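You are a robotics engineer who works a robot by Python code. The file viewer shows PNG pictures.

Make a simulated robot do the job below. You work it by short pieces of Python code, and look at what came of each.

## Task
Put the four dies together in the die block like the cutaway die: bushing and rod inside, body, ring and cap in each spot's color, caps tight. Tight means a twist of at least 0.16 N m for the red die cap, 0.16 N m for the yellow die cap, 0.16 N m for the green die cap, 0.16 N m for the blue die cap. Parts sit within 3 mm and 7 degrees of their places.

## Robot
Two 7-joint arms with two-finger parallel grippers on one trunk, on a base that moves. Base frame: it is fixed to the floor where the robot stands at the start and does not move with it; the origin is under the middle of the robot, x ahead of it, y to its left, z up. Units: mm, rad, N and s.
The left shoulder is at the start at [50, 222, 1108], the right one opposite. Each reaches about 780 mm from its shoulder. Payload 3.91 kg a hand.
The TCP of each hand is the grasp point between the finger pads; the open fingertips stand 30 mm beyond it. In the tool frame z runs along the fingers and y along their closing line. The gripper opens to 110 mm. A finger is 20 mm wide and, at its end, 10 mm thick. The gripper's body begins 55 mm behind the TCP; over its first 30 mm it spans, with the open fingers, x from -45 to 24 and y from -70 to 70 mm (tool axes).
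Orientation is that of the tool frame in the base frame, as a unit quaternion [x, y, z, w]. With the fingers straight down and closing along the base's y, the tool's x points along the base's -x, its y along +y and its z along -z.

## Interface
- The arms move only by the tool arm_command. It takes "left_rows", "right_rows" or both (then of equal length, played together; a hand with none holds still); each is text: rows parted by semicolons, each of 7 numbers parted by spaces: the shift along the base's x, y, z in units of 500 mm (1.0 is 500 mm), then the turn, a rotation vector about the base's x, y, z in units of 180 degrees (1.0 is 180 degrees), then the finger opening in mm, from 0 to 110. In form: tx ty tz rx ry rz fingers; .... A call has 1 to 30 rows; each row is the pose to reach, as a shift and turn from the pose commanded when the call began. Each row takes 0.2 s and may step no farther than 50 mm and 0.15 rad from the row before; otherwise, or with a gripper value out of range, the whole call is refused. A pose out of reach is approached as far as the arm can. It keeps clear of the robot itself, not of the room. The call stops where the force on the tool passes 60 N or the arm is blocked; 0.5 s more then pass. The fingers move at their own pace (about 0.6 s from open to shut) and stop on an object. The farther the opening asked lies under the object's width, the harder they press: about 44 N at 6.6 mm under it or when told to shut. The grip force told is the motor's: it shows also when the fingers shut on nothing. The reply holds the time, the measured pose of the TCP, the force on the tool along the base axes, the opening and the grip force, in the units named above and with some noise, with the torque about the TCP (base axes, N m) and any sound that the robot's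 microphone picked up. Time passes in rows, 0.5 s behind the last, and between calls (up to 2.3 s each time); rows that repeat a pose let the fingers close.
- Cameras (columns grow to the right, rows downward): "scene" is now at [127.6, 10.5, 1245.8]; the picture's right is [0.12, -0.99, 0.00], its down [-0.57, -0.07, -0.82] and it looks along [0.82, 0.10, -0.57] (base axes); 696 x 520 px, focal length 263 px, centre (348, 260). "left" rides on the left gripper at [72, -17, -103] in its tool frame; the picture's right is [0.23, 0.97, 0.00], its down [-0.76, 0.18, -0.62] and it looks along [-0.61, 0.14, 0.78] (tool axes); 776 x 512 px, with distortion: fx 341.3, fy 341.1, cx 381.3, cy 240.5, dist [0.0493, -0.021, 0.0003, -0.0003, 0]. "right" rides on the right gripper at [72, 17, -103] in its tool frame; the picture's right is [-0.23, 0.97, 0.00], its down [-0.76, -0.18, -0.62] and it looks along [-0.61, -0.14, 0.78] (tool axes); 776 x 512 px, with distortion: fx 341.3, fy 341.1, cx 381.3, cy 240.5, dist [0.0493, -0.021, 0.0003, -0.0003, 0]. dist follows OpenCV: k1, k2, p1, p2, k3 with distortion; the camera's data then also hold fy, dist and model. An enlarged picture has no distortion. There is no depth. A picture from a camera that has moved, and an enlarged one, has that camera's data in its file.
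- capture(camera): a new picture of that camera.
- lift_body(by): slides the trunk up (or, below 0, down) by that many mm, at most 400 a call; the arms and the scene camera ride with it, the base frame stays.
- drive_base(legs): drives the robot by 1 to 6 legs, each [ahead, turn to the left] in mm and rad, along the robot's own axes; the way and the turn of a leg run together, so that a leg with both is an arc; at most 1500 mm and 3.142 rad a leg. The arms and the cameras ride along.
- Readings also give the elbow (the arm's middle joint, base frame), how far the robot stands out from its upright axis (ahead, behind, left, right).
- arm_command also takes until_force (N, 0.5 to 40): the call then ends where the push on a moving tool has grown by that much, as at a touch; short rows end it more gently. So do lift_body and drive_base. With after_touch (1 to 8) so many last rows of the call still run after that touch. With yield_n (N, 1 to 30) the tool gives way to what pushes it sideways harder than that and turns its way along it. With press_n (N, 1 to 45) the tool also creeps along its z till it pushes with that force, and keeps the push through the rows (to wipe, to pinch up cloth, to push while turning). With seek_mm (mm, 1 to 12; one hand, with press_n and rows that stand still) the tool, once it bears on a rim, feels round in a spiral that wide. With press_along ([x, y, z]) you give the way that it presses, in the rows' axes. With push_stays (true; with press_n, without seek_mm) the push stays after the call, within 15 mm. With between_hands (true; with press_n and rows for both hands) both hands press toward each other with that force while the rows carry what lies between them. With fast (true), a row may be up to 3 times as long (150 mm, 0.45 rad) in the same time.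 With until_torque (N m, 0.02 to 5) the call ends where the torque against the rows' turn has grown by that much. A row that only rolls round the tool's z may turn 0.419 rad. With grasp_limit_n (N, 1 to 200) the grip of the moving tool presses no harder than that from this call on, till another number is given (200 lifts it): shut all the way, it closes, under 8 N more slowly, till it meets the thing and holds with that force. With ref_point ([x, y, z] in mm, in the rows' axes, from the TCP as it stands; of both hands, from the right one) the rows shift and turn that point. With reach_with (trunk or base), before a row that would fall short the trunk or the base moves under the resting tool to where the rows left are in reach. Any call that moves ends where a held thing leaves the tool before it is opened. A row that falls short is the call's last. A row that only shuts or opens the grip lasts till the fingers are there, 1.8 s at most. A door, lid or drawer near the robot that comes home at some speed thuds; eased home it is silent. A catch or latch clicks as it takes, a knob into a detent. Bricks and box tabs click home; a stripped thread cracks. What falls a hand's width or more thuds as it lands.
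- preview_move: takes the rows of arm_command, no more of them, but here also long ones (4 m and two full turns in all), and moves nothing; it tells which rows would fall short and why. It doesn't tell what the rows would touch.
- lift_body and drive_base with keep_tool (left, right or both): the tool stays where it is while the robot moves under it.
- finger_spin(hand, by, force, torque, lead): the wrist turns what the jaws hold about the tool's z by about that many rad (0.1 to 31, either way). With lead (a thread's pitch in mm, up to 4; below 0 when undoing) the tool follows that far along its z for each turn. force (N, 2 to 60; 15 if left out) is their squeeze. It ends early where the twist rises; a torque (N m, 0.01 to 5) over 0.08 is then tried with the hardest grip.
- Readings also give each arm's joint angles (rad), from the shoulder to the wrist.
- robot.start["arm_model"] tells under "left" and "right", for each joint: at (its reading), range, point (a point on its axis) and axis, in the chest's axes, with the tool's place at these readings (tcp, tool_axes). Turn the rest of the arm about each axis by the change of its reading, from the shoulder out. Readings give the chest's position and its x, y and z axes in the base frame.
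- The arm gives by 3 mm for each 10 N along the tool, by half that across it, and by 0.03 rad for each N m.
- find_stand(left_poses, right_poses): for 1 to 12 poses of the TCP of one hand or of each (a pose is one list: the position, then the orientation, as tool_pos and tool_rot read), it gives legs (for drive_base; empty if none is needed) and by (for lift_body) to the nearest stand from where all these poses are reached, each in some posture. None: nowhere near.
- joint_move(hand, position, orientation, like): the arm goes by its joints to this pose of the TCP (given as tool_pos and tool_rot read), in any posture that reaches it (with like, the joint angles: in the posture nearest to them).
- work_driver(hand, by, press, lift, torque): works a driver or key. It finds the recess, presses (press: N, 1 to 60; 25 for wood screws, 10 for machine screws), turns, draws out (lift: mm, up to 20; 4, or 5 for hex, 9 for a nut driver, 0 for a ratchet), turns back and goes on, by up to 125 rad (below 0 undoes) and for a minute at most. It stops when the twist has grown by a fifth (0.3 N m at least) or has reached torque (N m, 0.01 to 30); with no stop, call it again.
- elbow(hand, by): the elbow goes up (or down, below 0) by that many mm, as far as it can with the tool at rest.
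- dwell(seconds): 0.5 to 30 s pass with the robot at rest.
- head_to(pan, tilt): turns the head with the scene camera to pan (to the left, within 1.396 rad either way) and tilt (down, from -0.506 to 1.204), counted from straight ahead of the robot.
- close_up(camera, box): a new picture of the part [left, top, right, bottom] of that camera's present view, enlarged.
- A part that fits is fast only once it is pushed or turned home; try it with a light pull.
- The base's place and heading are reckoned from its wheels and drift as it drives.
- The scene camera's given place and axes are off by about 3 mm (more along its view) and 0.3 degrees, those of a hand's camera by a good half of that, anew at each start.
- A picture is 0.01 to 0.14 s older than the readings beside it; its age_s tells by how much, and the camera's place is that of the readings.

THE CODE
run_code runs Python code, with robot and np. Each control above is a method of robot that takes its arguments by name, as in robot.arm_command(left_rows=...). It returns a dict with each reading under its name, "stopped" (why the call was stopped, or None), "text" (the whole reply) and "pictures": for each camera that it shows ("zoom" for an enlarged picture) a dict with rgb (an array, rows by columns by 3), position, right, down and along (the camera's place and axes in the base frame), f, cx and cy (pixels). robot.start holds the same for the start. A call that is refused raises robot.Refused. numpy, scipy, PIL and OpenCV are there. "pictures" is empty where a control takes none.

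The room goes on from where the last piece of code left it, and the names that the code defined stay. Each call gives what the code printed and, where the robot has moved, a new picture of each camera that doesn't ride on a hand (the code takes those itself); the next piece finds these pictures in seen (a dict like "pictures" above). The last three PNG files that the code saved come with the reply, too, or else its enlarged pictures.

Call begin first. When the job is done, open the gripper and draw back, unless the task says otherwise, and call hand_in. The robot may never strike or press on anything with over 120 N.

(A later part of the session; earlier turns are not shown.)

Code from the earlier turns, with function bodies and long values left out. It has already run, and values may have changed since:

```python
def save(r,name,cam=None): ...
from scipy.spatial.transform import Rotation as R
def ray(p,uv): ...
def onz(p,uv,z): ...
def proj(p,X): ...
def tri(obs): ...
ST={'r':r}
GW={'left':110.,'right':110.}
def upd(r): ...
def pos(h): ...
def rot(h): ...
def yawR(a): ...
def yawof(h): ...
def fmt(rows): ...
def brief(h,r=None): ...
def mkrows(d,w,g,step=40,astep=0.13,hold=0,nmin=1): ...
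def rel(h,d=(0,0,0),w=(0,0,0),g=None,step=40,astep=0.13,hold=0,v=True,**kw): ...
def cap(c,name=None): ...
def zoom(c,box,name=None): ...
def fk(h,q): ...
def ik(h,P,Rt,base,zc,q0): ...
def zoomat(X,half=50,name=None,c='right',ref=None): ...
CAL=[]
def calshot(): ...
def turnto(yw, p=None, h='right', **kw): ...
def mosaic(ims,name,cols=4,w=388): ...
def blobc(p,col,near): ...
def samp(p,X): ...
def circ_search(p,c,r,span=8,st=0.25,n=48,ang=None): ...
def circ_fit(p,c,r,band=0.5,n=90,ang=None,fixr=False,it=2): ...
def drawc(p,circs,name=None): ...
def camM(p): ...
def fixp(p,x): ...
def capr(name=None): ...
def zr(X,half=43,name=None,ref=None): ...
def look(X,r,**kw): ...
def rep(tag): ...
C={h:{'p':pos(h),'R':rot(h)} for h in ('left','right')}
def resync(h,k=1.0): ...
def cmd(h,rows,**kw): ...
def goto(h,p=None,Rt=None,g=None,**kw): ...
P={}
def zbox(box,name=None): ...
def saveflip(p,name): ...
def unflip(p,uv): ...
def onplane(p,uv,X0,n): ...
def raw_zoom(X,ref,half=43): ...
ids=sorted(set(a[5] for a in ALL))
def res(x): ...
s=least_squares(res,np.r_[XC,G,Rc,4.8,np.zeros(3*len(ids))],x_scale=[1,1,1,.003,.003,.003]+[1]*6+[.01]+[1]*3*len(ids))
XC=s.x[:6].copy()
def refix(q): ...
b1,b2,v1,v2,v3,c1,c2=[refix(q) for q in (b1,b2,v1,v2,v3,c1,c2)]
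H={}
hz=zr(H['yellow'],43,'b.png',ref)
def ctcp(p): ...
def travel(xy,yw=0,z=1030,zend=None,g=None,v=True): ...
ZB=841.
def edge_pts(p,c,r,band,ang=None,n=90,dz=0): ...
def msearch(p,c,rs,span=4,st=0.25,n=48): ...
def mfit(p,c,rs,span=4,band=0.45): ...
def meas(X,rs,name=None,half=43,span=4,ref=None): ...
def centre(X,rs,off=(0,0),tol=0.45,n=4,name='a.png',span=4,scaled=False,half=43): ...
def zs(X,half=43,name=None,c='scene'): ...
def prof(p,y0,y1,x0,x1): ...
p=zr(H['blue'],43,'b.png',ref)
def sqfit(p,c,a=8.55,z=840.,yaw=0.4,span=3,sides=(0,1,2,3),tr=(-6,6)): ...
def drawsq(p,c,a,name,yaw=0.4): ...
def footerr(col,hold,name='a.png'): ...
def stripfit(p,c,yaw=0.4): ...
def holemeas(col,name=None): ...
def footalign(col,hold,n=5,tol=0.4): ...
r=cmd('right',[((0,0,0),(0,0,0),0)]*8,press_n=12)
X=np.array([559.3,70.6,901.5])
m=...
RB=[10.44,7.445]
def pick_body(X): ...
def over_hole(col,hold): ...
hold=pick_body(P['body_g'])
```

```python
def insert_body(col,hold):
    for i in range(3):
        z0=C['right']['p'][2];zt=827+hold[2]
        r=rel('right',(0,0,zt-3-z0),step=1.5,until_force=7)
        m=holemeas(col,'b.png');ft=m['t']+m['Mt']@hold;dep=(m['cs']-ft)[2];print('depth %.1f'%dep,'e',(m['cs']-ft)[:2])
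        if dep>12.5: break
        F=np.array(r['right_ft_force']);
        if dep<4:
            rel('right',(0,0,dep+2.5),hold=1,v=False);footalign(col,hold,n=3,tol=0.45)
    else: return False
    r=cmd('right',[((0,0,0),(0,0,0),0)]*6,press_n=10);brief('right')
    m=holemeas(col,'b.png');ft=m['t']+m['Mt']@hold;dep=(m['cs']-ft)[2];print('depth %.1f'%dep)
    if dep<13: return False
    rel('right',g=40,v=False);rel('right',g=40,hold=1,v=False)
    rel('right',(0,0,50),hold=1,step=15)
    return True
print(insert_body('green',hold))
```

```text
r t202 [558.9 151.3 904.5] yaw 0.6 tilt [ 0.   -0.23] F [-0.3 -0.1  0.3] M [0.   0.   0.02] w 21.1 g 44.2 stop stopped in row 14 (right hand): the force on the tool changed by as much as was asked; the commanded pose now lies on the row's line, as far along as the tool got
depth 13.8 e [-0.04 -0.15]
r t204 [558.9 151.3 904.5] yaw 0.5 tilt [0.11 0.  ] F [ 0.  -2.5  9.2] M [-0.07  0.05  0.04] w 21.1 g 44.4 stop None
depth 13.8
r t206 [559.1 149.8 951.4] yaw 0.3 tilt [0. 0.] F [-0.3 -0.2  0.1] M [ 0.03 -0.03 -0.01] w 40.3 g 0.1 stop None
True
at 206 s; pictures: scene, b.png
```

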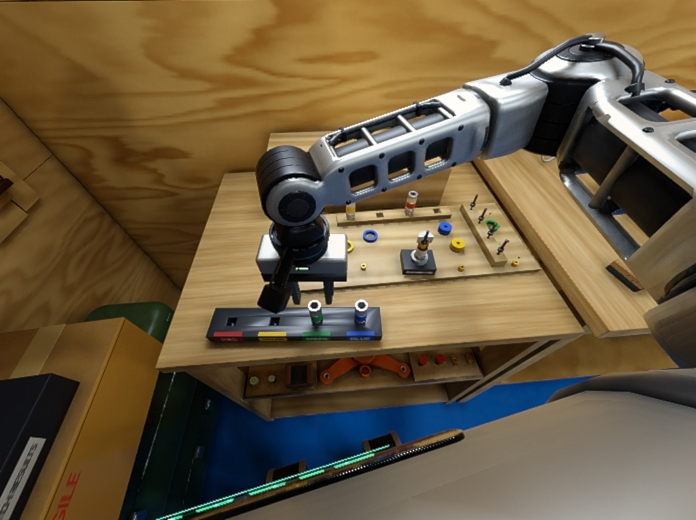

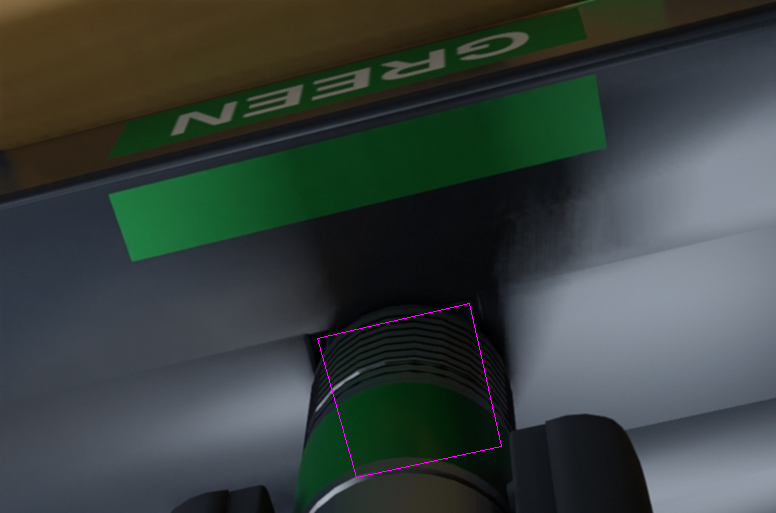

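```python
hold=pick_body(P['body_y']);e=over_hole('yellow',hold)
print(insert_body('yellow',hold)); print(ST['r']['chest position'],ST['r']['right_joint angles'])
```

```text
c [839.54  88.16 908.  ] k 1.0016 q 0.62 err [1.1  0.12] dz -42.4 tilt [-0.06  0.01]
  c [839.23  86.55 908.  ] k 0.9986 q 0.61 err [0.06 0.28] dz -42.3 tilt [-0.08 -0.12]
r t213 [840.5  88.6 910.8] yaw 6.5 tilt [-0.22 -0.13] F [ 0.5 -0.3  0.3] M [-0.01 -0.02 -0.03] w 43.8 g 0.1 stop None
  c [839.24  86.92 908.  ] k 1.0242 q 0.58 err [-1.77 -0.43] dz -1.3 tilt [-0.03 -0.03]
  c [839.61  87.25 908.  ] k 1.0134 q 0.55 err [0.16 0.55] dz -2.5 tilt [-0.05 -0.08]
r t215 [839.1  88.7 911.4] yaw 6.5 tilt [-0.11 -0.01] F [0.6 1.  0.3] M [0.02 0.02 0.  ] w 21.0 g 44.4 stop None
r t216 [838.9  88.  941.5] yaw 6.5 tilt [-0.23 -0.01] F [ 0.7 -0.7 -2.5] M [-0.01 -0.04  0.  ] w 21.0 g 44.1 stop None
r t218 [ 839.2   85.9 1036.2] yaw 6.5 tilt [-0.23 -0.01] F [-0.5 -0.2 -1.6] M [-0.01  0.02 -0.02] w 21.0 g 44.3 stop None
hold [-0.24  0.05  2.94] 0.6333333333333333
e [ -0.62  -1.55 -23.72]
r t223 [556.7 230.3 921.9] yaw 0.6 tilt [ 0.   -0.11] F [-0.2 -0.2 -1.1] M [0.03 0.01 0.  ] w 21.0 g 43.6 stop None
  hole [557.87 228.91 841.  ] w 25.27 err [ 0.64  0.53 -4.16] tilt [-0.09 -0.22] dyaw -0.05
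  hole [558.23 230.54 841.  ] w 25.18 err [-0.42  0.67 -3.26] tilt [-0.   -0.11] dyaw -0.12
  hole [558.65 230.03 841.  ] w 25.21 err [ 0.53 -0.38 -3.94] tilt [ 0.06 -0.12] dyaw -0.11
r t228 [557.  230.2 904.8] yaw 0.6 tilt [ 0.   -0.11] F [-0.1 -0.7  0.1] M [-0.01  0.    0.03] w 21.0 g 43.8 stop stopped in row 14 (right hand): the force on the tool changed by as much as was asked; the commanded pose now lies on the row's line, as far along as the tool got
depth 13.8 e [-0.09 -0.18]
r t229 [556.9 230.3 904.8] yaw 0.6 tilt [ 0.12 -0.11] F [ 0.9 -2.   9.7] M [-0.1   0.06 -0.05] w 21.0 g 44.2 stop None
depth 13.9
r t232 [557.3 230.  951.6] yaw 0.6 tilt [ 0.   -0.11] F [-0.1 -0.7  0. ] M [ 0.03 -0.01  0.  ] w 40.1 g 0.1 stop None
True
[227.6, 87.1, 1191.1] [1.58, 0.086, -1.742, 1.702, 1.559, -1.403, 1.861]
at 232 s; pictures: scene, a.png, b.png
```

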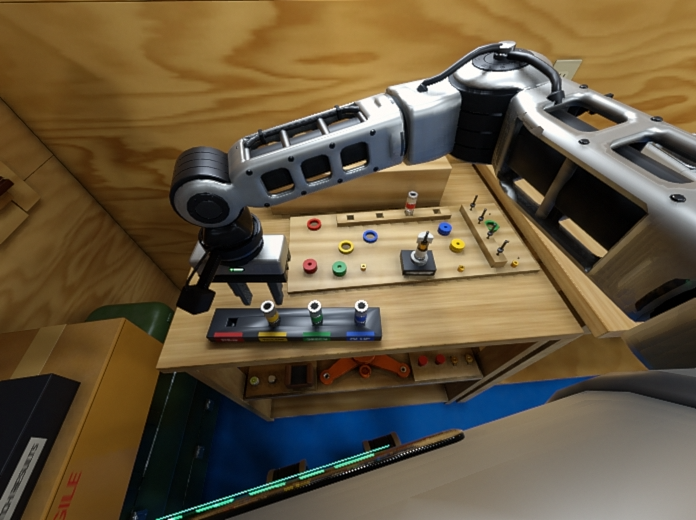

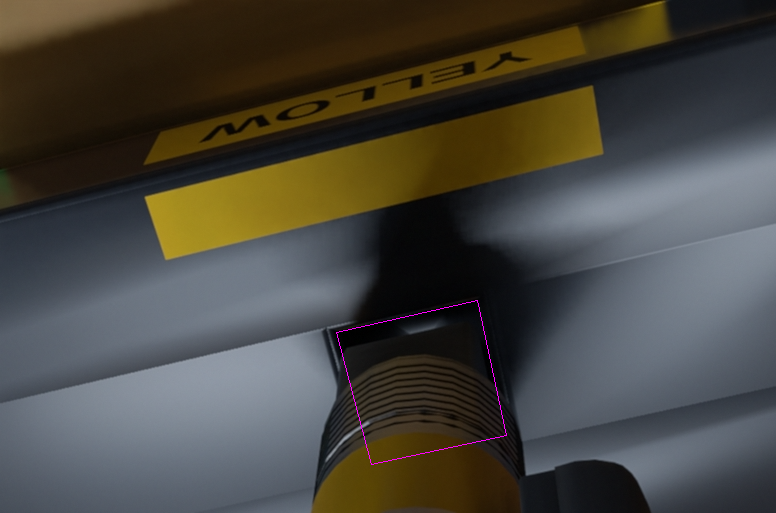

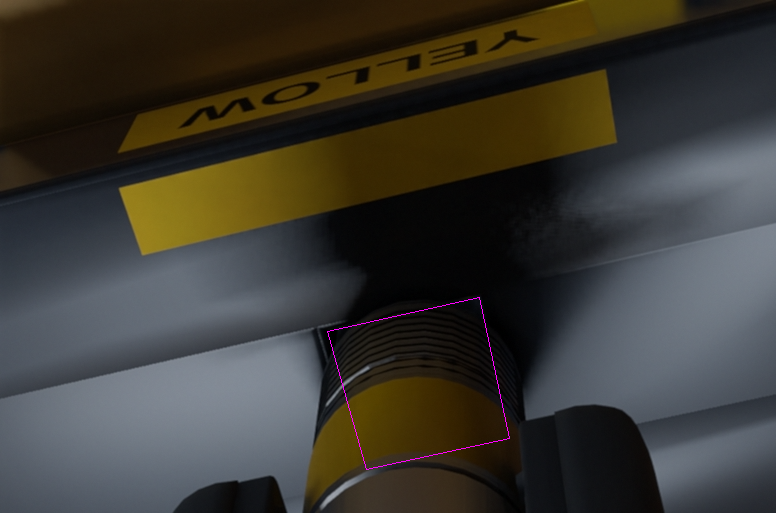

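```python
resync('left');rel('left',(-45,25,20))
H['red']=np.array([557.5,310,841.])
hold=pick_body(np.array([856.3,-61.5,908]));e=over_hole('red',hold)
print(insert_body('red',hold)); print(ST['r']['chest position'],ST['r']['right_joint angles'])
```

```text
l t233 [ 420.3  512.7 1169.8] yaw 14.4 tilt [ 0.01 -0.11] F [-0.2  0.5  0.5] M [-0.01 -0.03 -0.03] w 110.0 g 0.1 stop None
  c [856.07 -61.68 908.  ] k 0.9955 q 0.54 err [-0.45 -0.48] dz -43.3 tilt [ 0.15 -0.07]
r t240 [857.4 -63.4 911.3] yaw 6.3 tilt [ 0.12 -0.11] F [-0.3  0.4  0.7] M [ 0.    0.01 -0.03] w 44.2 g 0.1 stop None
  c [856.91 -62.66 908.  ] k 1.0054 q 0.68 err [-0.95  0.35] dz -2.0 tilt [ 0.15 -0.15]
  c [855.24 -61.89 908.  ] k 0.9930 q 0.61 err [ 0.25 -0.86] dz -2.0 tilt [-0.01 -0.12]
  c [855.06 -61.27 908.  ] k 0.9983 q 0.65 err [-0.85  0.38] dz -2.2 tilt [-0.05 -0.09]
r t242 [857.2 -61.  910.4] yaw 6.3 tilt [0.11 0.01] F [-0.3  0.2  0.2] M [ 0.02  0.01 -0.01] w 21.3 g 44.4 stop None
r t244 [857.4 -63.1 940.8] yaw 6.3 tilt [ 0.12 -0.11] F [-0.3  0.9 -2. ] M [ 0.01 -0.03 -0.03] w 21.3 g 44.0 stop None
r t245 [ 854.5  -63.5 1034.4] yaw 6.3 tilt [ 0.12 -0.11] F [ 0.4 -0.6 -2.3] M [-0.01  0.03 -0.02] w 21.3 g 44.1 stop None
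hold [ 0.73 -0.03  2.12] 0.6611111111111111
e [ -1.4   -1.01 -23.85]
r t251 [558.4 309.5 921.7] yaw 0.8 tilt [0.23 0.12] F [-0.4  0.  -2.3] M [ 0.    0.01 -0.01] w 21.3 g 43.7 stop None
  hole [556.94 309.73 841.  ] w 25.10 err [ 0.09  0.33 -3.02] tilt [0.18 0.11] dyaw -0.44
r t255 [556.7 310.  903.5] yaw 0.8 tilt [0.23 0.  ] F [-0.1  0.4  0.3] M [-0.04 -0.01 -0.01] w 21.3 g 43.9 stop stopped in row 15 (right hand): the force on the tool changed by as much as was asked; the commanded pose now lies on the row's line, as far along as the tool got
depth 13.8 e [ 0.19 -0.06]
r t256 [556.8 310.1 903.4] yaw 0.8 tilt [0.23 0.  ] F [-0.5 -1.1  9.5] M [-0.11  0.07  0.02] w 21.3 g 43.5 stop None
depth 13.8
r t259 [556.  309.4 950.1] yaw 0.8 tilt [0.23 0.12] F [0.9 0.6 0.3] M [-0.04  0.01  0.02] w 40.1 g 0.1 stop None
True
[229.0, 87.5, 1188.8] [1.553, -0.178, -1.714, 1.342, 1.583, -1.429, 1.759]
at 259 s; pictures: scene, a.png, b.png
```

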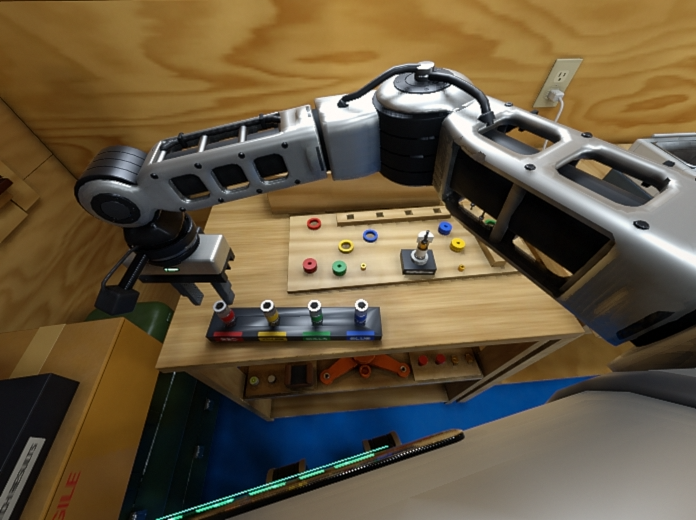

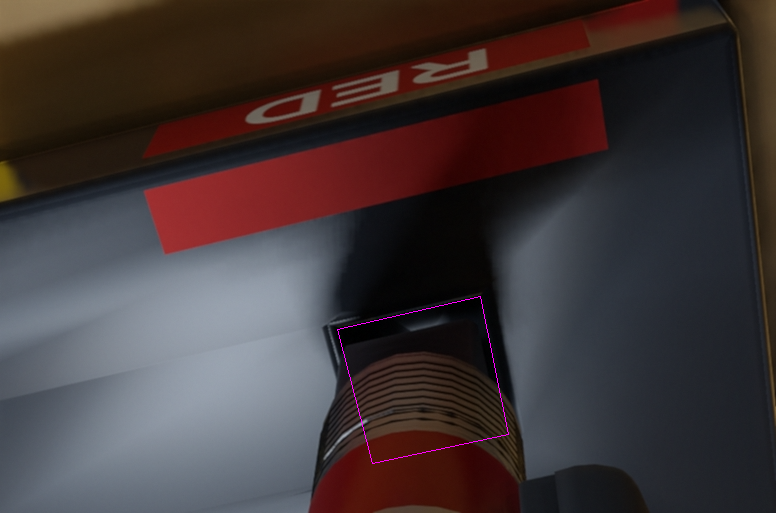

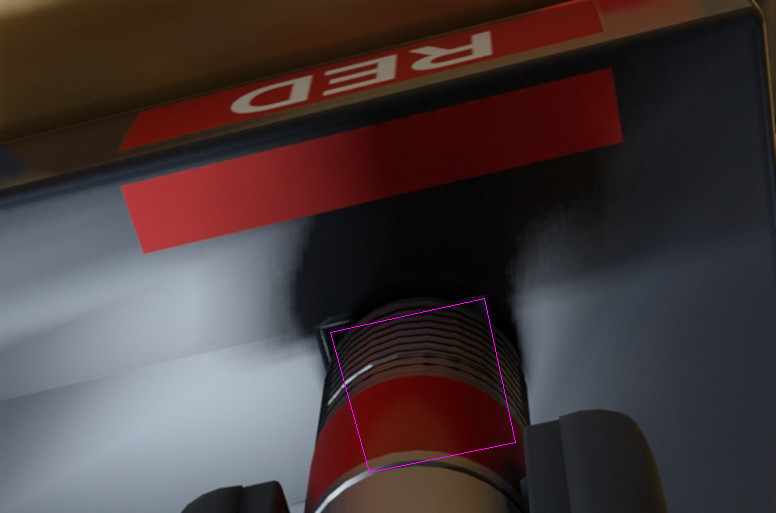

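```python
ZT_=833.
P['ring_r']=onz(v1,(561,97),842);P['ring_b']=onz(v1,(363,87),842);P['ring_y']=onz(fixp(CAL[0]['ref'],XC),(385,238),842);P['ring_g']=onz(v3,(342,173),842)
for k in 'rybg':print(k,P['ring_'+k])
travel(P['ring_y'],0,z=985,zend=905,g=56)
ref=capr('a.png');pr1=zr(P['ring_y'],55,'b.png',ref)
```

```text
r [821.48 177.69 842.  ]
y [746.26  99.2  842.  ]
b [782.02  40.   842.  ]
g [ 817.16 -266.22  842.  ]
r t263 [747.   98.8 900.9] yaw -0.2 tilt [-0.34  0.23] F [-0.1  0.5 -0.8] M [0.02 0.01 0.  ] w 56.0 g 0.0 stop None
at 263 s; pictures: scene, a.png, b.png
```

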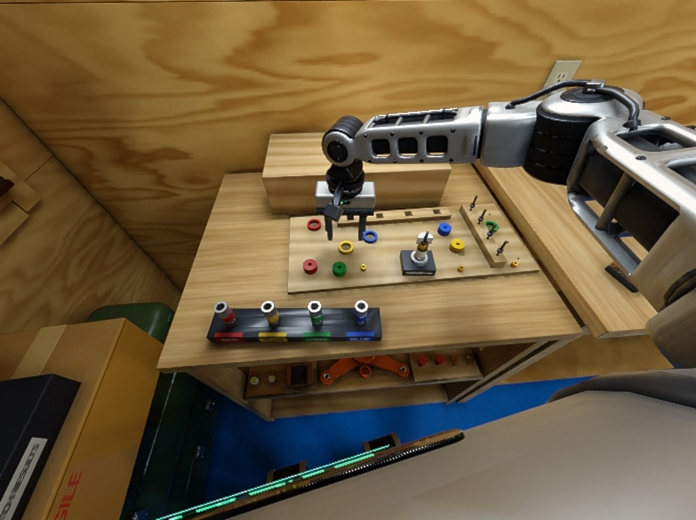

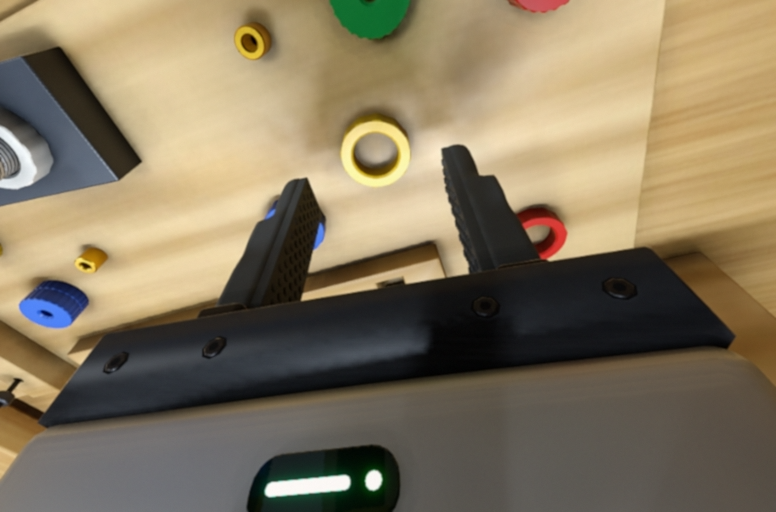

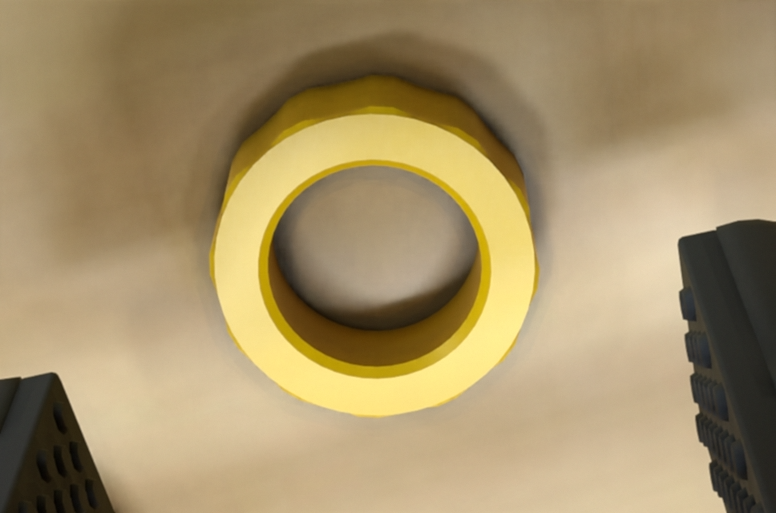

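```python
def cmd(h,rows,**kw):
    r=upd(robot.arm_command(**{h+'_rows':fmt(rows)},**kw)); GW[h]=rows[-1][2]
    c=C[h];c['p']=c['p']+rows[-1][0];c['R']=R.from_rotvec(rows[-1][1])*c['R']
    off=np.linalg.norm(pos(h)-c['p'])
    if r['stopped'] or 'press_n' in kw or 'yield_n' in kw or off>5: resync(h)
    elif np.linalg.norm(rows[-1][0])>3: resync(h,0.6 if off>2.3 else 0.2)
    for l in r['text'].split('\n'):
        k=l.split(':')[0]
        if k not in r and not l.startswith('stop') and 'joints allow' not in l: print('NOTE',l)
    return r
C['right']['p'][2]=901.3
X=P['ring_y'].copy();c,_=circ_search(pr1,X,12.7,span=3)
for r0 in (12.7,17.5,11.8): print(circ_fit(pr1,c,r0,band=0.6))
dv=s.x[13:].reshape(-1,3) if len(s.x)>13 else None
for key,X,r0 in (('Y',[746.3,99.2,842],12.7),('B',[686,61,845],5.3)):
    obs=[]
    for i,d in enumerate(CAL):
        if key not in d or i not in ids: continue
        q=fixp(d[key],XC);q['position']=q['position']+dv[ids.index(i)]
        c,_=circ_search(q,X,r0,span=5);f=circ_fit(q,c,r0,band=0.5)
        if f: print(key,i,f)
        if f and f[2]>0.45: obs.append((q,proj(q,f[0])[0]))
    if len(obs)>1: print(tri(obs))
```

```text
(array([748.17,  97.41, 842.  ]), np.float64(12.600587172959825), 1.0)
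(array([748.17,  97.41, 842.  ]), np.float64(17.332159147206113), 0.9555555555555556)
(array([747.73,  97.53, 842.  ]), np.float64(11.55253547781006), 1.0)
Y 0 (array([748.91,  97.25, 842.  ]), np.float64(12.649699352557235), 0.6888888888888889)
Y 1 (array([748.28,  96.84, 842.  ]), np.float64(12.728536320055554), 0.7666666666666667)
Y 2 (array([748.52,  98.07, 842.  ]), np.float64(12.727938522671446), 0.8)
Y 3 (array([747.54,  98.28, 842.  ]), np.float64(12.67605393225503), 0.7555555555555555)
Y 5 (array([747.28,  97.12, 842.  ]), np.float64(12.69679919365656), 0.5777777777777777)
Y 8 (array([747.81,  98.07, 842.  ]), np.float64(12.6785399738049), 1.0)
Y 9 (array([748.5 ,  97.71, 842.  ]), np.float64(12.720316506824327), 1.0)
Y 10 (array([748.35,  97.22, 842.  ]), np.float64(12.717562903561946), 1.0)
(array([747.08,  97.7 , 844.16]), [0.13, 0.08, 0.05, 0.2, 0.14, 0.14, 0.13, 0.17])
B 0 (array([687.83,  59.49, 845.  ]), np.float64(5.585469538120397), 1.0)
B 1 (array([687.98,  59.37, 845.  ]), np.float64(5.671552384248726), 0.8)
B 2 (array([687.89,  59.47, 845.  ]), np.float64(5.589138399302615), 1.0)
B 3 (array([687.94,  59.67, 845.  ]), np.float64(5.556546198865751), 0.7111111111111111)
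B 5 (array([687.92,  59.51, 845.  ]), np.float64(5.680655152628938), 0.7888888888888889)
B 6 (array([688.01,  59.56, 845.  ]), np.float64(5.584617792779612), 1.0)
B 7 (array([687.98,  59.6 , 845.  ]), np.float64(5.590076769934954), 0.6333333333333333)
B 8 (array([687.81,  59.5 , 845.  ]), np.float64(5.584411905212872), 1.0)
B 9 (array([687.87,  59.48, 845.  ]), np.float64(5.599419587147912), 1.0)
B 10 (array([687.99,  59.45, 845.  ]), np.float64(5.590732963084557), 1.0)
(array([687.91,  59.52, 845.04]), [0.09, 0.12, 0.06, 0.14, 0.0, 0.11, 0.11, 0.12, 0.08, 0.1])
at 263 s; pictures: none, as the robot has not moved
```

```python
RR=[17.27,12.55]
def pick_flat(X,rs,ztop,zgrip,g,yw=0,half=55,hover=40,z=985,span=6):
    # zgrip: depth of the fingertips under the part's top
    travel(X,yw,z=z,g=g);goto('right',(X[0],X[1],ztop+30+hover),yawR(yw),hold=2,v=False)
    m=centre([X[0],X[1],ztop],rs,scaled=True,tol=1.0,span=span,n=2,half=half)
    rel('right',(m['e'][0],m['e'][1],m['ds'][2]+30+6),step=15,hold=2,until_force=5,v=False)
    m=centre(m['c'],rs,span=2,scaled=True,tol=0.6,n=3,half=half)
    r=rel('right',(0,0,m['ds'][2]+30-zgrip),step=4,hold=1,until_force=4)
    assert not r['stopped']
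    m=meas(m['c'],rs,'a.png',half=half,span=2);print('before grip',m['ds'])
    rel('right',g=0,v=False); rel('right',g=0,hold=1)
    rel('right',(0,0,15),step=5,v=False)
    rel('right',(0,0,45),hold=2)
    return heldmeas(C['right']['p']+m['ds'],rs,half)
def heldmeas(X,rs,half=55,name='b.png'):
    ref=capr();X=np.array(X)-C['right']['p']+ctcp(ref)
    m=meas(X,rs,name,span=2.5,half=half,ref=ref);h=m['p']['Mt'].T@m['ds'];print('hold',h,'q %.2f'%m['q']);return h
def bodymeas(col,name='a.png',span=3,half=43):
    m=meas(BT[col],RB,name,span=span,half=half);return m
def align_body(col,tip,tol=0.5,n=4,name='a.png'):
    for i in range(n):
        m=bodymeas(col,name);e=m['ds']-m['p']['Mt']@np.array(tip)
        print('  body',m['c'],'k %.4f q %.2f'%(m['k'],m['q']),'err',e,'tilt',np.degrees(m['p']['Mt'][:2,2]))
        assert m['q']>0.25
        if np.abs(e[:2]).max()<tol or i==n-1: break
        rel('right',(e[0],e[1],0),hold=2,v=False)
    return e
BT={c_:np.array([H[c_][0],H[c_][1],902.]) for c_ in H};BT['blue'][:2]=(560,70.6);BT['green'][:2]=(559.3,150.2);BT['yellow'][:2]=(558.3,230);BT['red'][:2]=(557.3,309.8)
hr=pick_flat([747.1,97.7],RR,844.,9.0,54)
travel(BT['yellow'],0,z=985,zend=985)
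ref=capr('c.png')
```

```text
c [745.59  97.62 844.  ] k 1.0008 q 1.01 err [0.18 0.38] dz -70.5 tilt [-0.35 -0.27]
  c [746.53  98.79 844.  ] k 0.9919 q 0.91 err [ 0.19 -0.12] dz -36.5 tilt [-0.33 -0.26]
r t269 [748.   99.  864.7] yaw -0.1 tilt [-0.34 -0.34] F [ 0.  -0.5 -0.1] M [0.03 0.03 0.02] w 53.6 g 0.2 stop None
before grip [ -0.06  -0.12 -20.99]
r t270 [748.   99.  864.5] yaw -0.1 tilt [-0.34 -0.34] F [ 0.5  0.2 -1.2] M [ 0.03 -0.02  0.  ] w 34.1 g 44.3 stop None
r t272 [748.2  97.6 924.9] yaw -0.1 tilt [-0.34 -0.34] F [0.7 0.1 0.1] M [-0.03 -0.02  0.  ] w 34.1 g 43.6 stop None
hold [-0.17  0.05 20.73] q 0.78
r t276 [558.8 229.6 986.1] yaw -0.1 tilt [-0.11  0.23] F [ 0.3 -0.5  0.6] M [-0.02  0.   -0.03] w 34.1 g 44.2 stop None
at 276 s; pictures: scene, a.png, b.png, c.png
```

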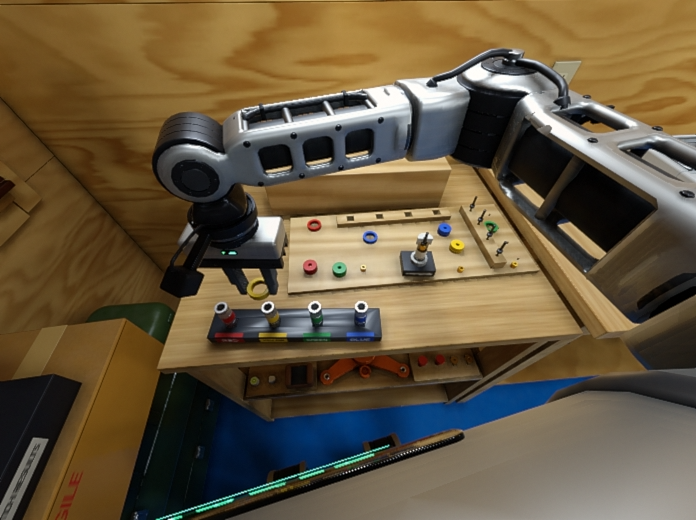

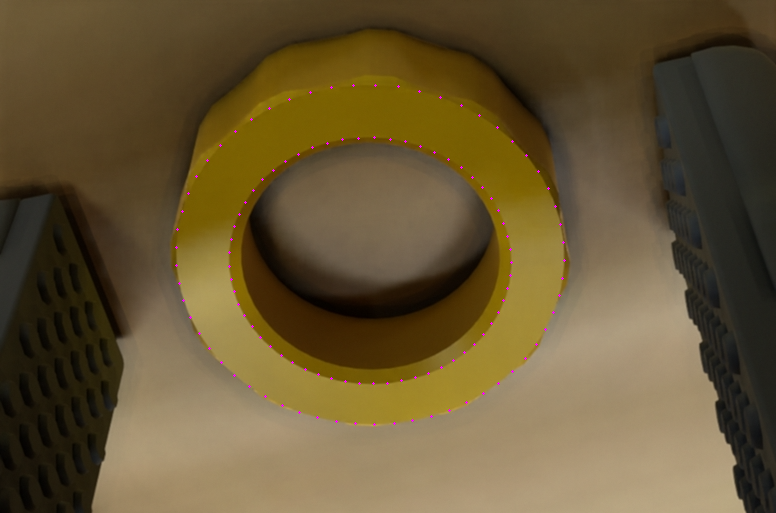

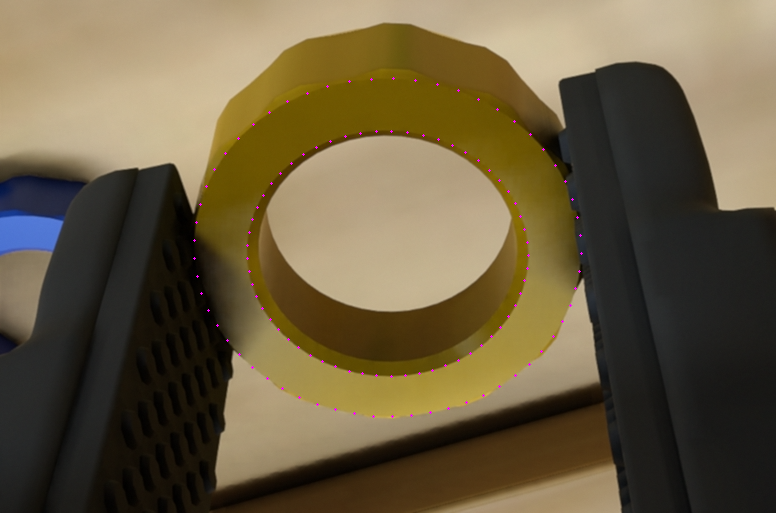

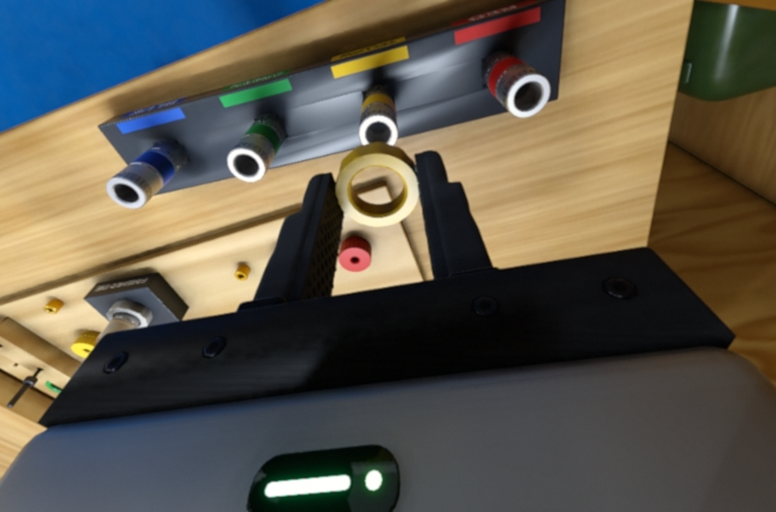

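```python
OFF={}
def tie(col,name='a.png'):
    m=bodymeas(col,name);hm=holemeas(col)
    top=ctcp(m['p'])+m['ds'];OFF[col]=top-hm['cs'];print('  tie',col,OFF[col],'q %.2f'%m['q'],'w %.2f'%hm['w']);H[col]=hm['c'].copy()
    return m,hm
def align_strip(col,tip,tol=0.5,n=4,name='a.png',off=None):
    for i in range(n):
        hm=holemeas(col,name);tgt=hm['cs']+(OFF[col] if off is None else off);e=tgt-(hm['t']+hm['Mt']@np.array(tip))
        print('  err',e,'w %.2f'%hm['w'],'tilt',np.degrees(hm['Mt'][:2,2]))
        assert abs(hm['w']-25.2)<0.6
        if np.abs(e[:2]).max()<tol or i==n-1: break
        rel('right',(e[0],e[1],0),hold=2,v=False)
    return e
rel('right',(0,0,8),hold=2,v=False)
tie('yellow')
tip=hr+[0,0,11]
e=align_strip('yellow',tip,n=1)
rel('right',(e[0],e[1],e[2]+3),hold=2,step=20)
e=align_strip('yellow',tip,name='b.png')
zr(BT['yellow'],55,'c.png')
```

```text
tie yellow [ 0.06 -0.03 61.35] q 0.78 w 25.15
  err [ -0.46   0.4  -59.02] w 25.15 tilt [-0.13  0.19]
r t278 [556.9 228.8 937.2] yaw -0.1 tilt [-0.11  0.23] F [ 0.4 -0.3 -0.3] M [-0.04  0.    0.01] w 34.1 g 44.0 stop None
  err [ 0.93 -0.37 -3.09] w 25.13 tilt [-0.14  0.21]
  err [-0.19 -0.48 -3.09] w 25.28 tilt [-0.1   0.12]
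at 278 s; pictures: scene, a.png, b.png, c.png
```

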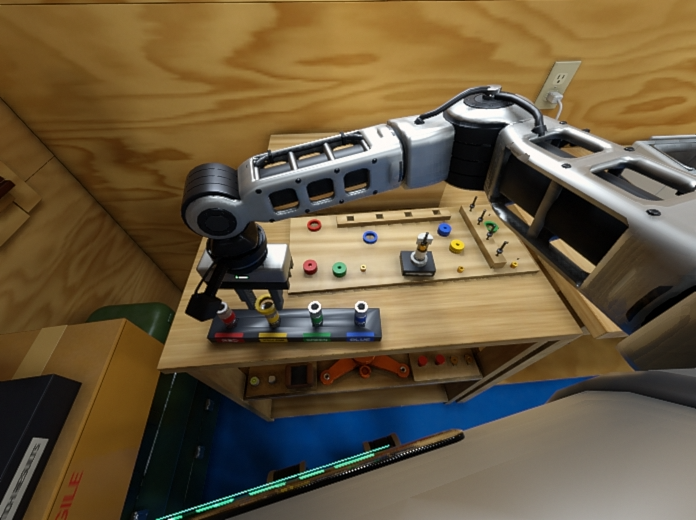

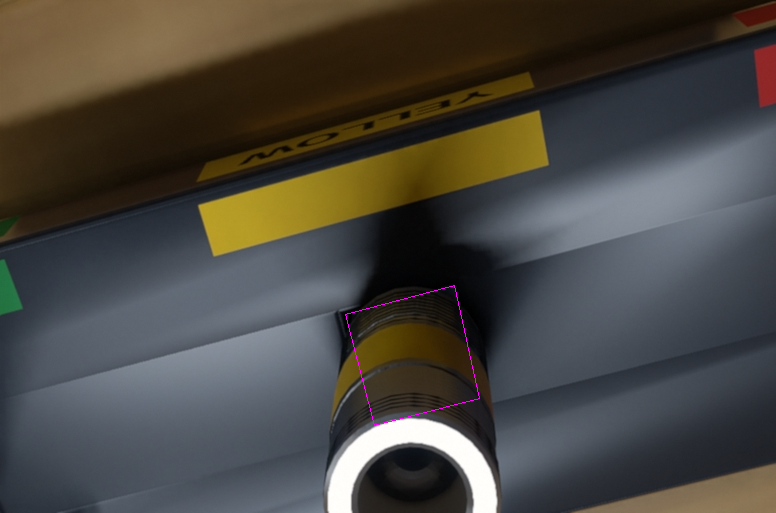

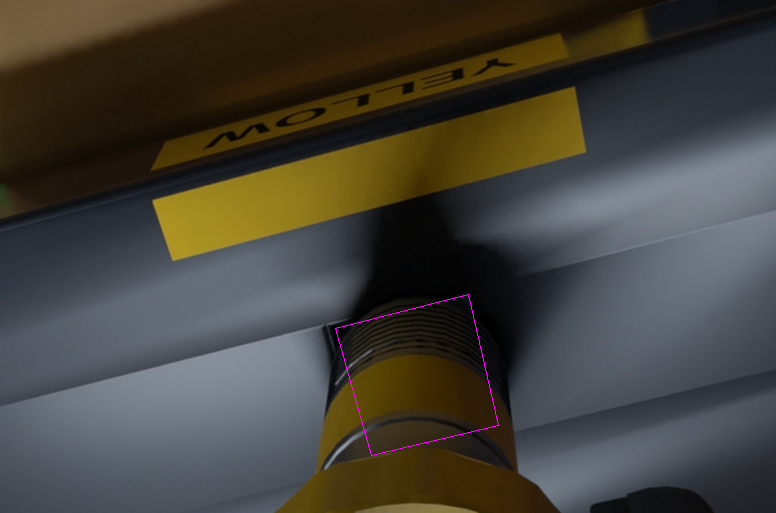

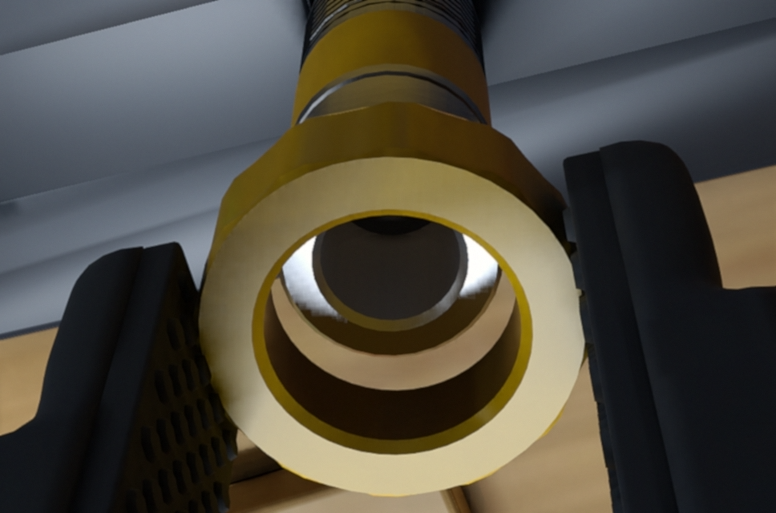

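```python
r=rel('right',(0,-0.3,-15),step=1.5,until_force=5)
if not r['stopped']:
    r=rel('right',(0,0,-45),step=3,until_force=5)
if not r['stopped']:
    r=rel('right',(0,0,-8),step=1,until_force=5)
hm=holemeas('yellow','a.png');print('ring bottom above block',(hm['t']+hm['Mt']@tip-hm['cs']))
capr('b.png');
```

```text
r t281 [558.8 230.4 922.2] yaw -0.1 tilt [-0.11  0.34] F [-0.2 -0.5  0. ] M [ 0.    0.03 -0.01] w 34.1 g 44.4 stop None
r t284 [559.  230.1 889.4] yaw -0.2 tilt [-0.23  0.23] F [-0.5  0.1 -1. ] M [0.02 0.   0.03] w 34.1 g 43.6 stop stopped in row 13 (right hand): the force on the tool changed by as much as was asked; the commanded pose now lies on the row's line, as far along as the tool got
ring bottom above block [ 0.47 -0.1  16.26]
at 284 s; pictures: scene, a.png, b.png
```

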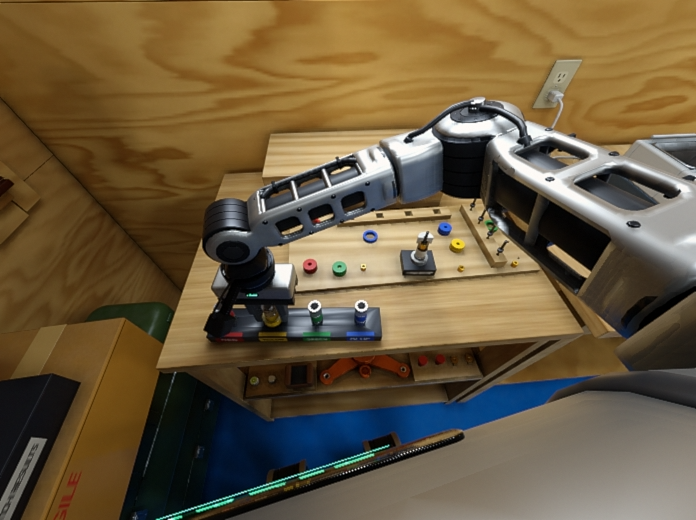

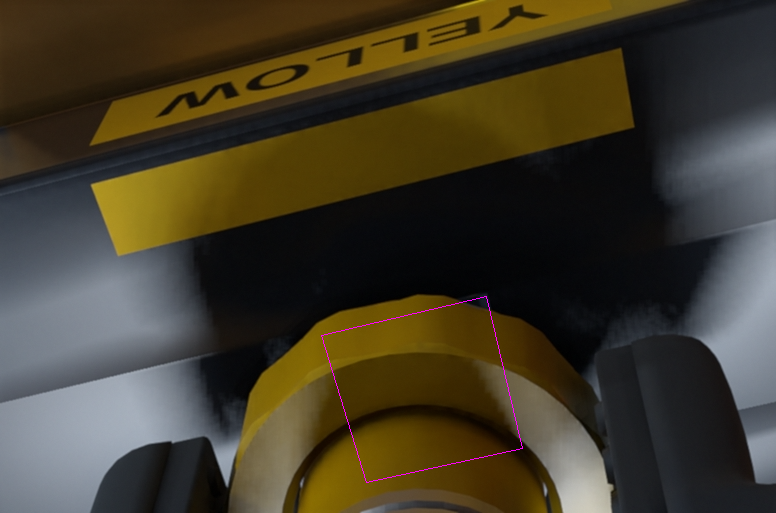

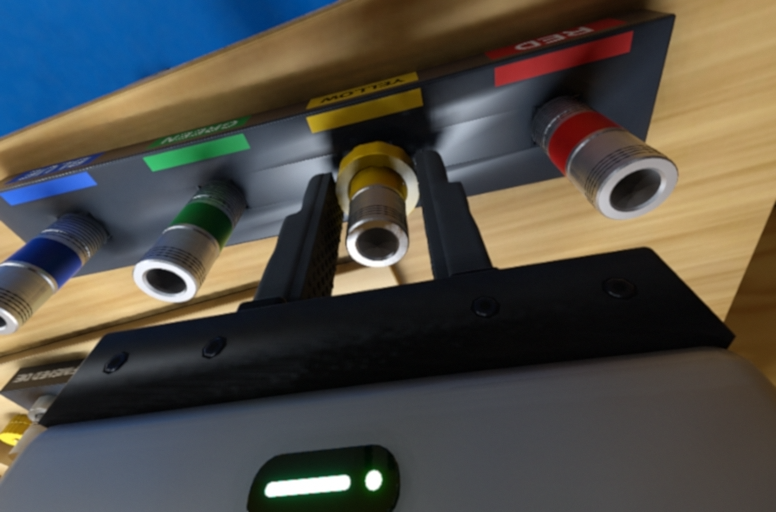

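```python
r=rel('right',(-0.6,0,-20),step=1,until_force=6)
hm=holemeas('yellow','a.png');print('ring bottom above block',(hm['t']+hm['Mt']@tip-hm['cs']))
capr('b.png');
```

```text
r t288 [558.1 229.7 875.6] yaw -0.1 tilt [0.23 0.23] F [-0.6  0.8  0. ] M [0.01 0.03 0.01] w 34.1 g 44.0 stop stopped in row 19 (right hand): the force on the tool changed by as much as was asked; the commanded pose now lies on the row's line, as far along as the tool got
ring bottom above block [0.36 0.   1.9 ]
at 288 s; pictures: scene, a.png, b.png
```

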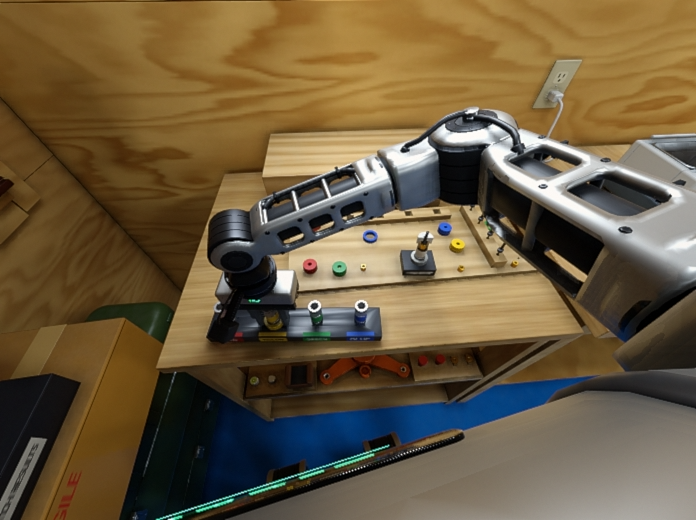

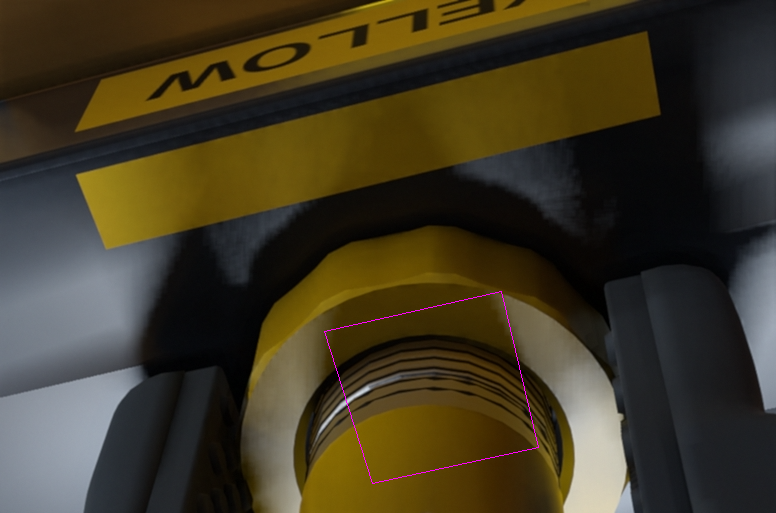

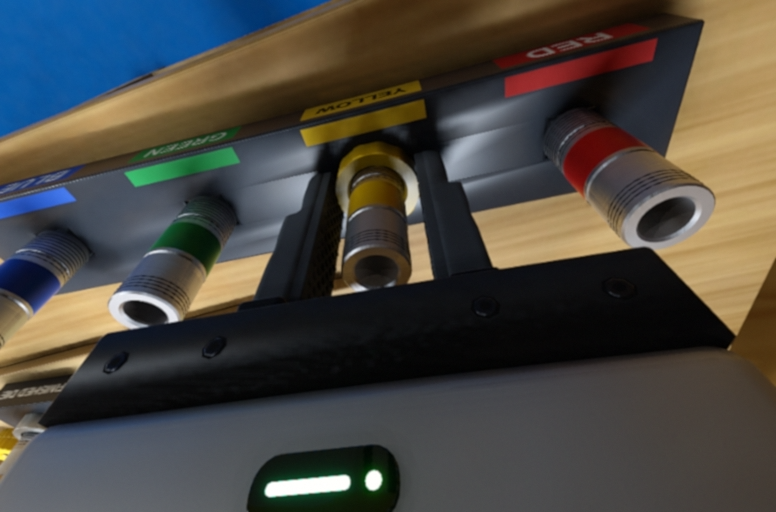

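```python
r=cmd('right',[((0,0,0),(0,0,0),0)]*8,press_n=8);brief('right')
hm=holemeas('yellow','a.png');print('ring bottom above block',(hm['t']+hm['Mt']@tip-hm['cs']))
h2=heldmeas(C['right']['p']+rot('right').apply(hr),RR)
```

```text
r t290 [558.1 229.7 875.5] yaw -0.1 tilt [0.34 0.11] F [-0.7 -1.1  8.8] M [-0.14  0.05  0.  ] w 34.1 g 43.9 stop None
ring bottom above block [ 0.34 -0.11  1.81]
hold [-0.18  0.05 20.71] q 0.63
at 290 s; pictures: scene, a.png, b.png
```

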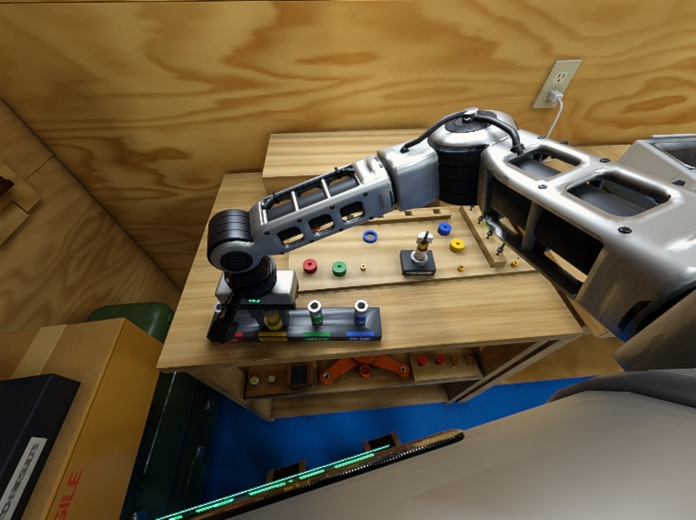

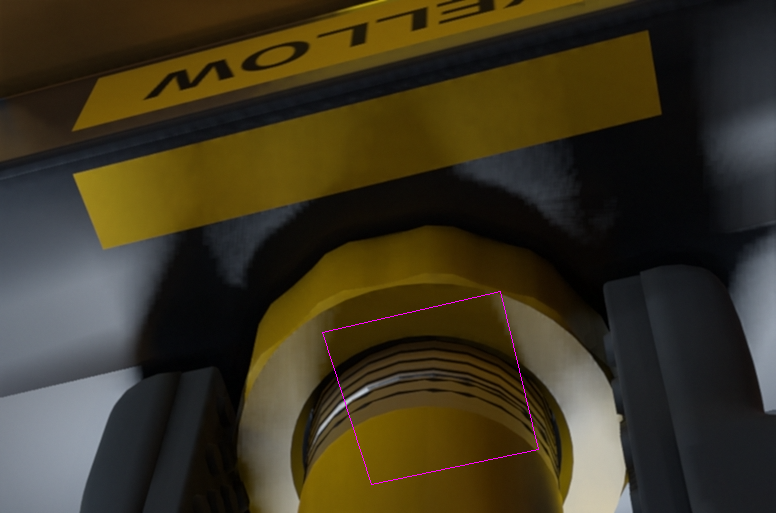

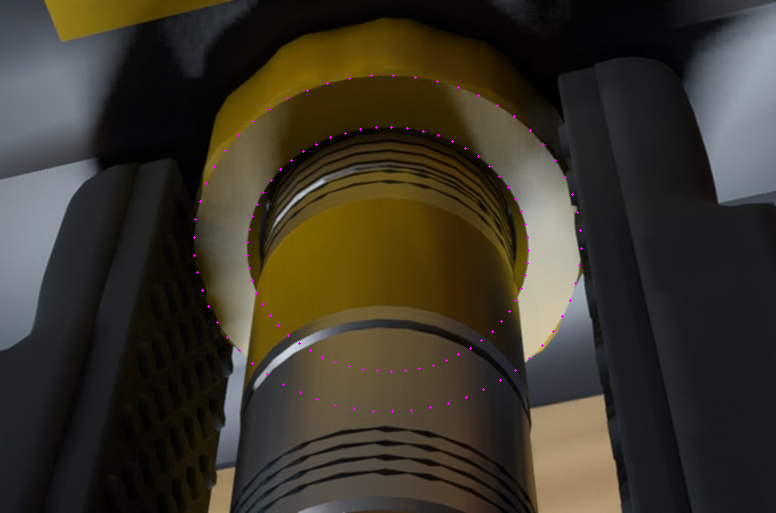

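```python
m=meas(ctcp(capr())+rot('right').apply(hr),RR,None,span=1,half=55);pp=m['p'];o=np.array(pp['position']);cc=ctcp(pp)+m['ds']
dirn=(cc-o)*[1,1,0];dirn/=np.linalg.norm(dirn)
for rr in (17.5,18): print(rr,onplane(pp,(385,18),cc-dirn*rr,dirn)-cc)
rel('right',g=50,v=False);rel('right',g=50,hold=2);resync('right')
hm=holemeas('yellow','a.png');m=meas(cc,RR,'b.png',span=1.5,half=55);print('ring top rel block',ctcp(m['p'])+m['ds']-hm['cs'],m['q'])
rel('right',(0,0,80),hold=1,step=15)
sz=zs([559,190,860],43,'c.png')
```

```text
17.5 [-17.06   3.9  -11.1 ]
18 [-17.55   4.03  -9.91]
r t292 [558.1 229.5 875.6] yaw -0.1 tilt [0.23 0.23] F [0.  0.1 0.3] M [0.01 0.   0.02] w 50.3 g 0.0 stop None
ring top rel block [ 0.15 -0.07 12.81] 0.6722222222222223
r t293 [558.6 229.8 952.2] yaw -0.1 tilt [0.34 0.23] F [ 0.1 -0.1  0.2] M [ 0.02 -0.01  0.01] w 50.3 g 0.0 stop None
at 293 s; pictures: scene, a.png, b.png, c.png
```

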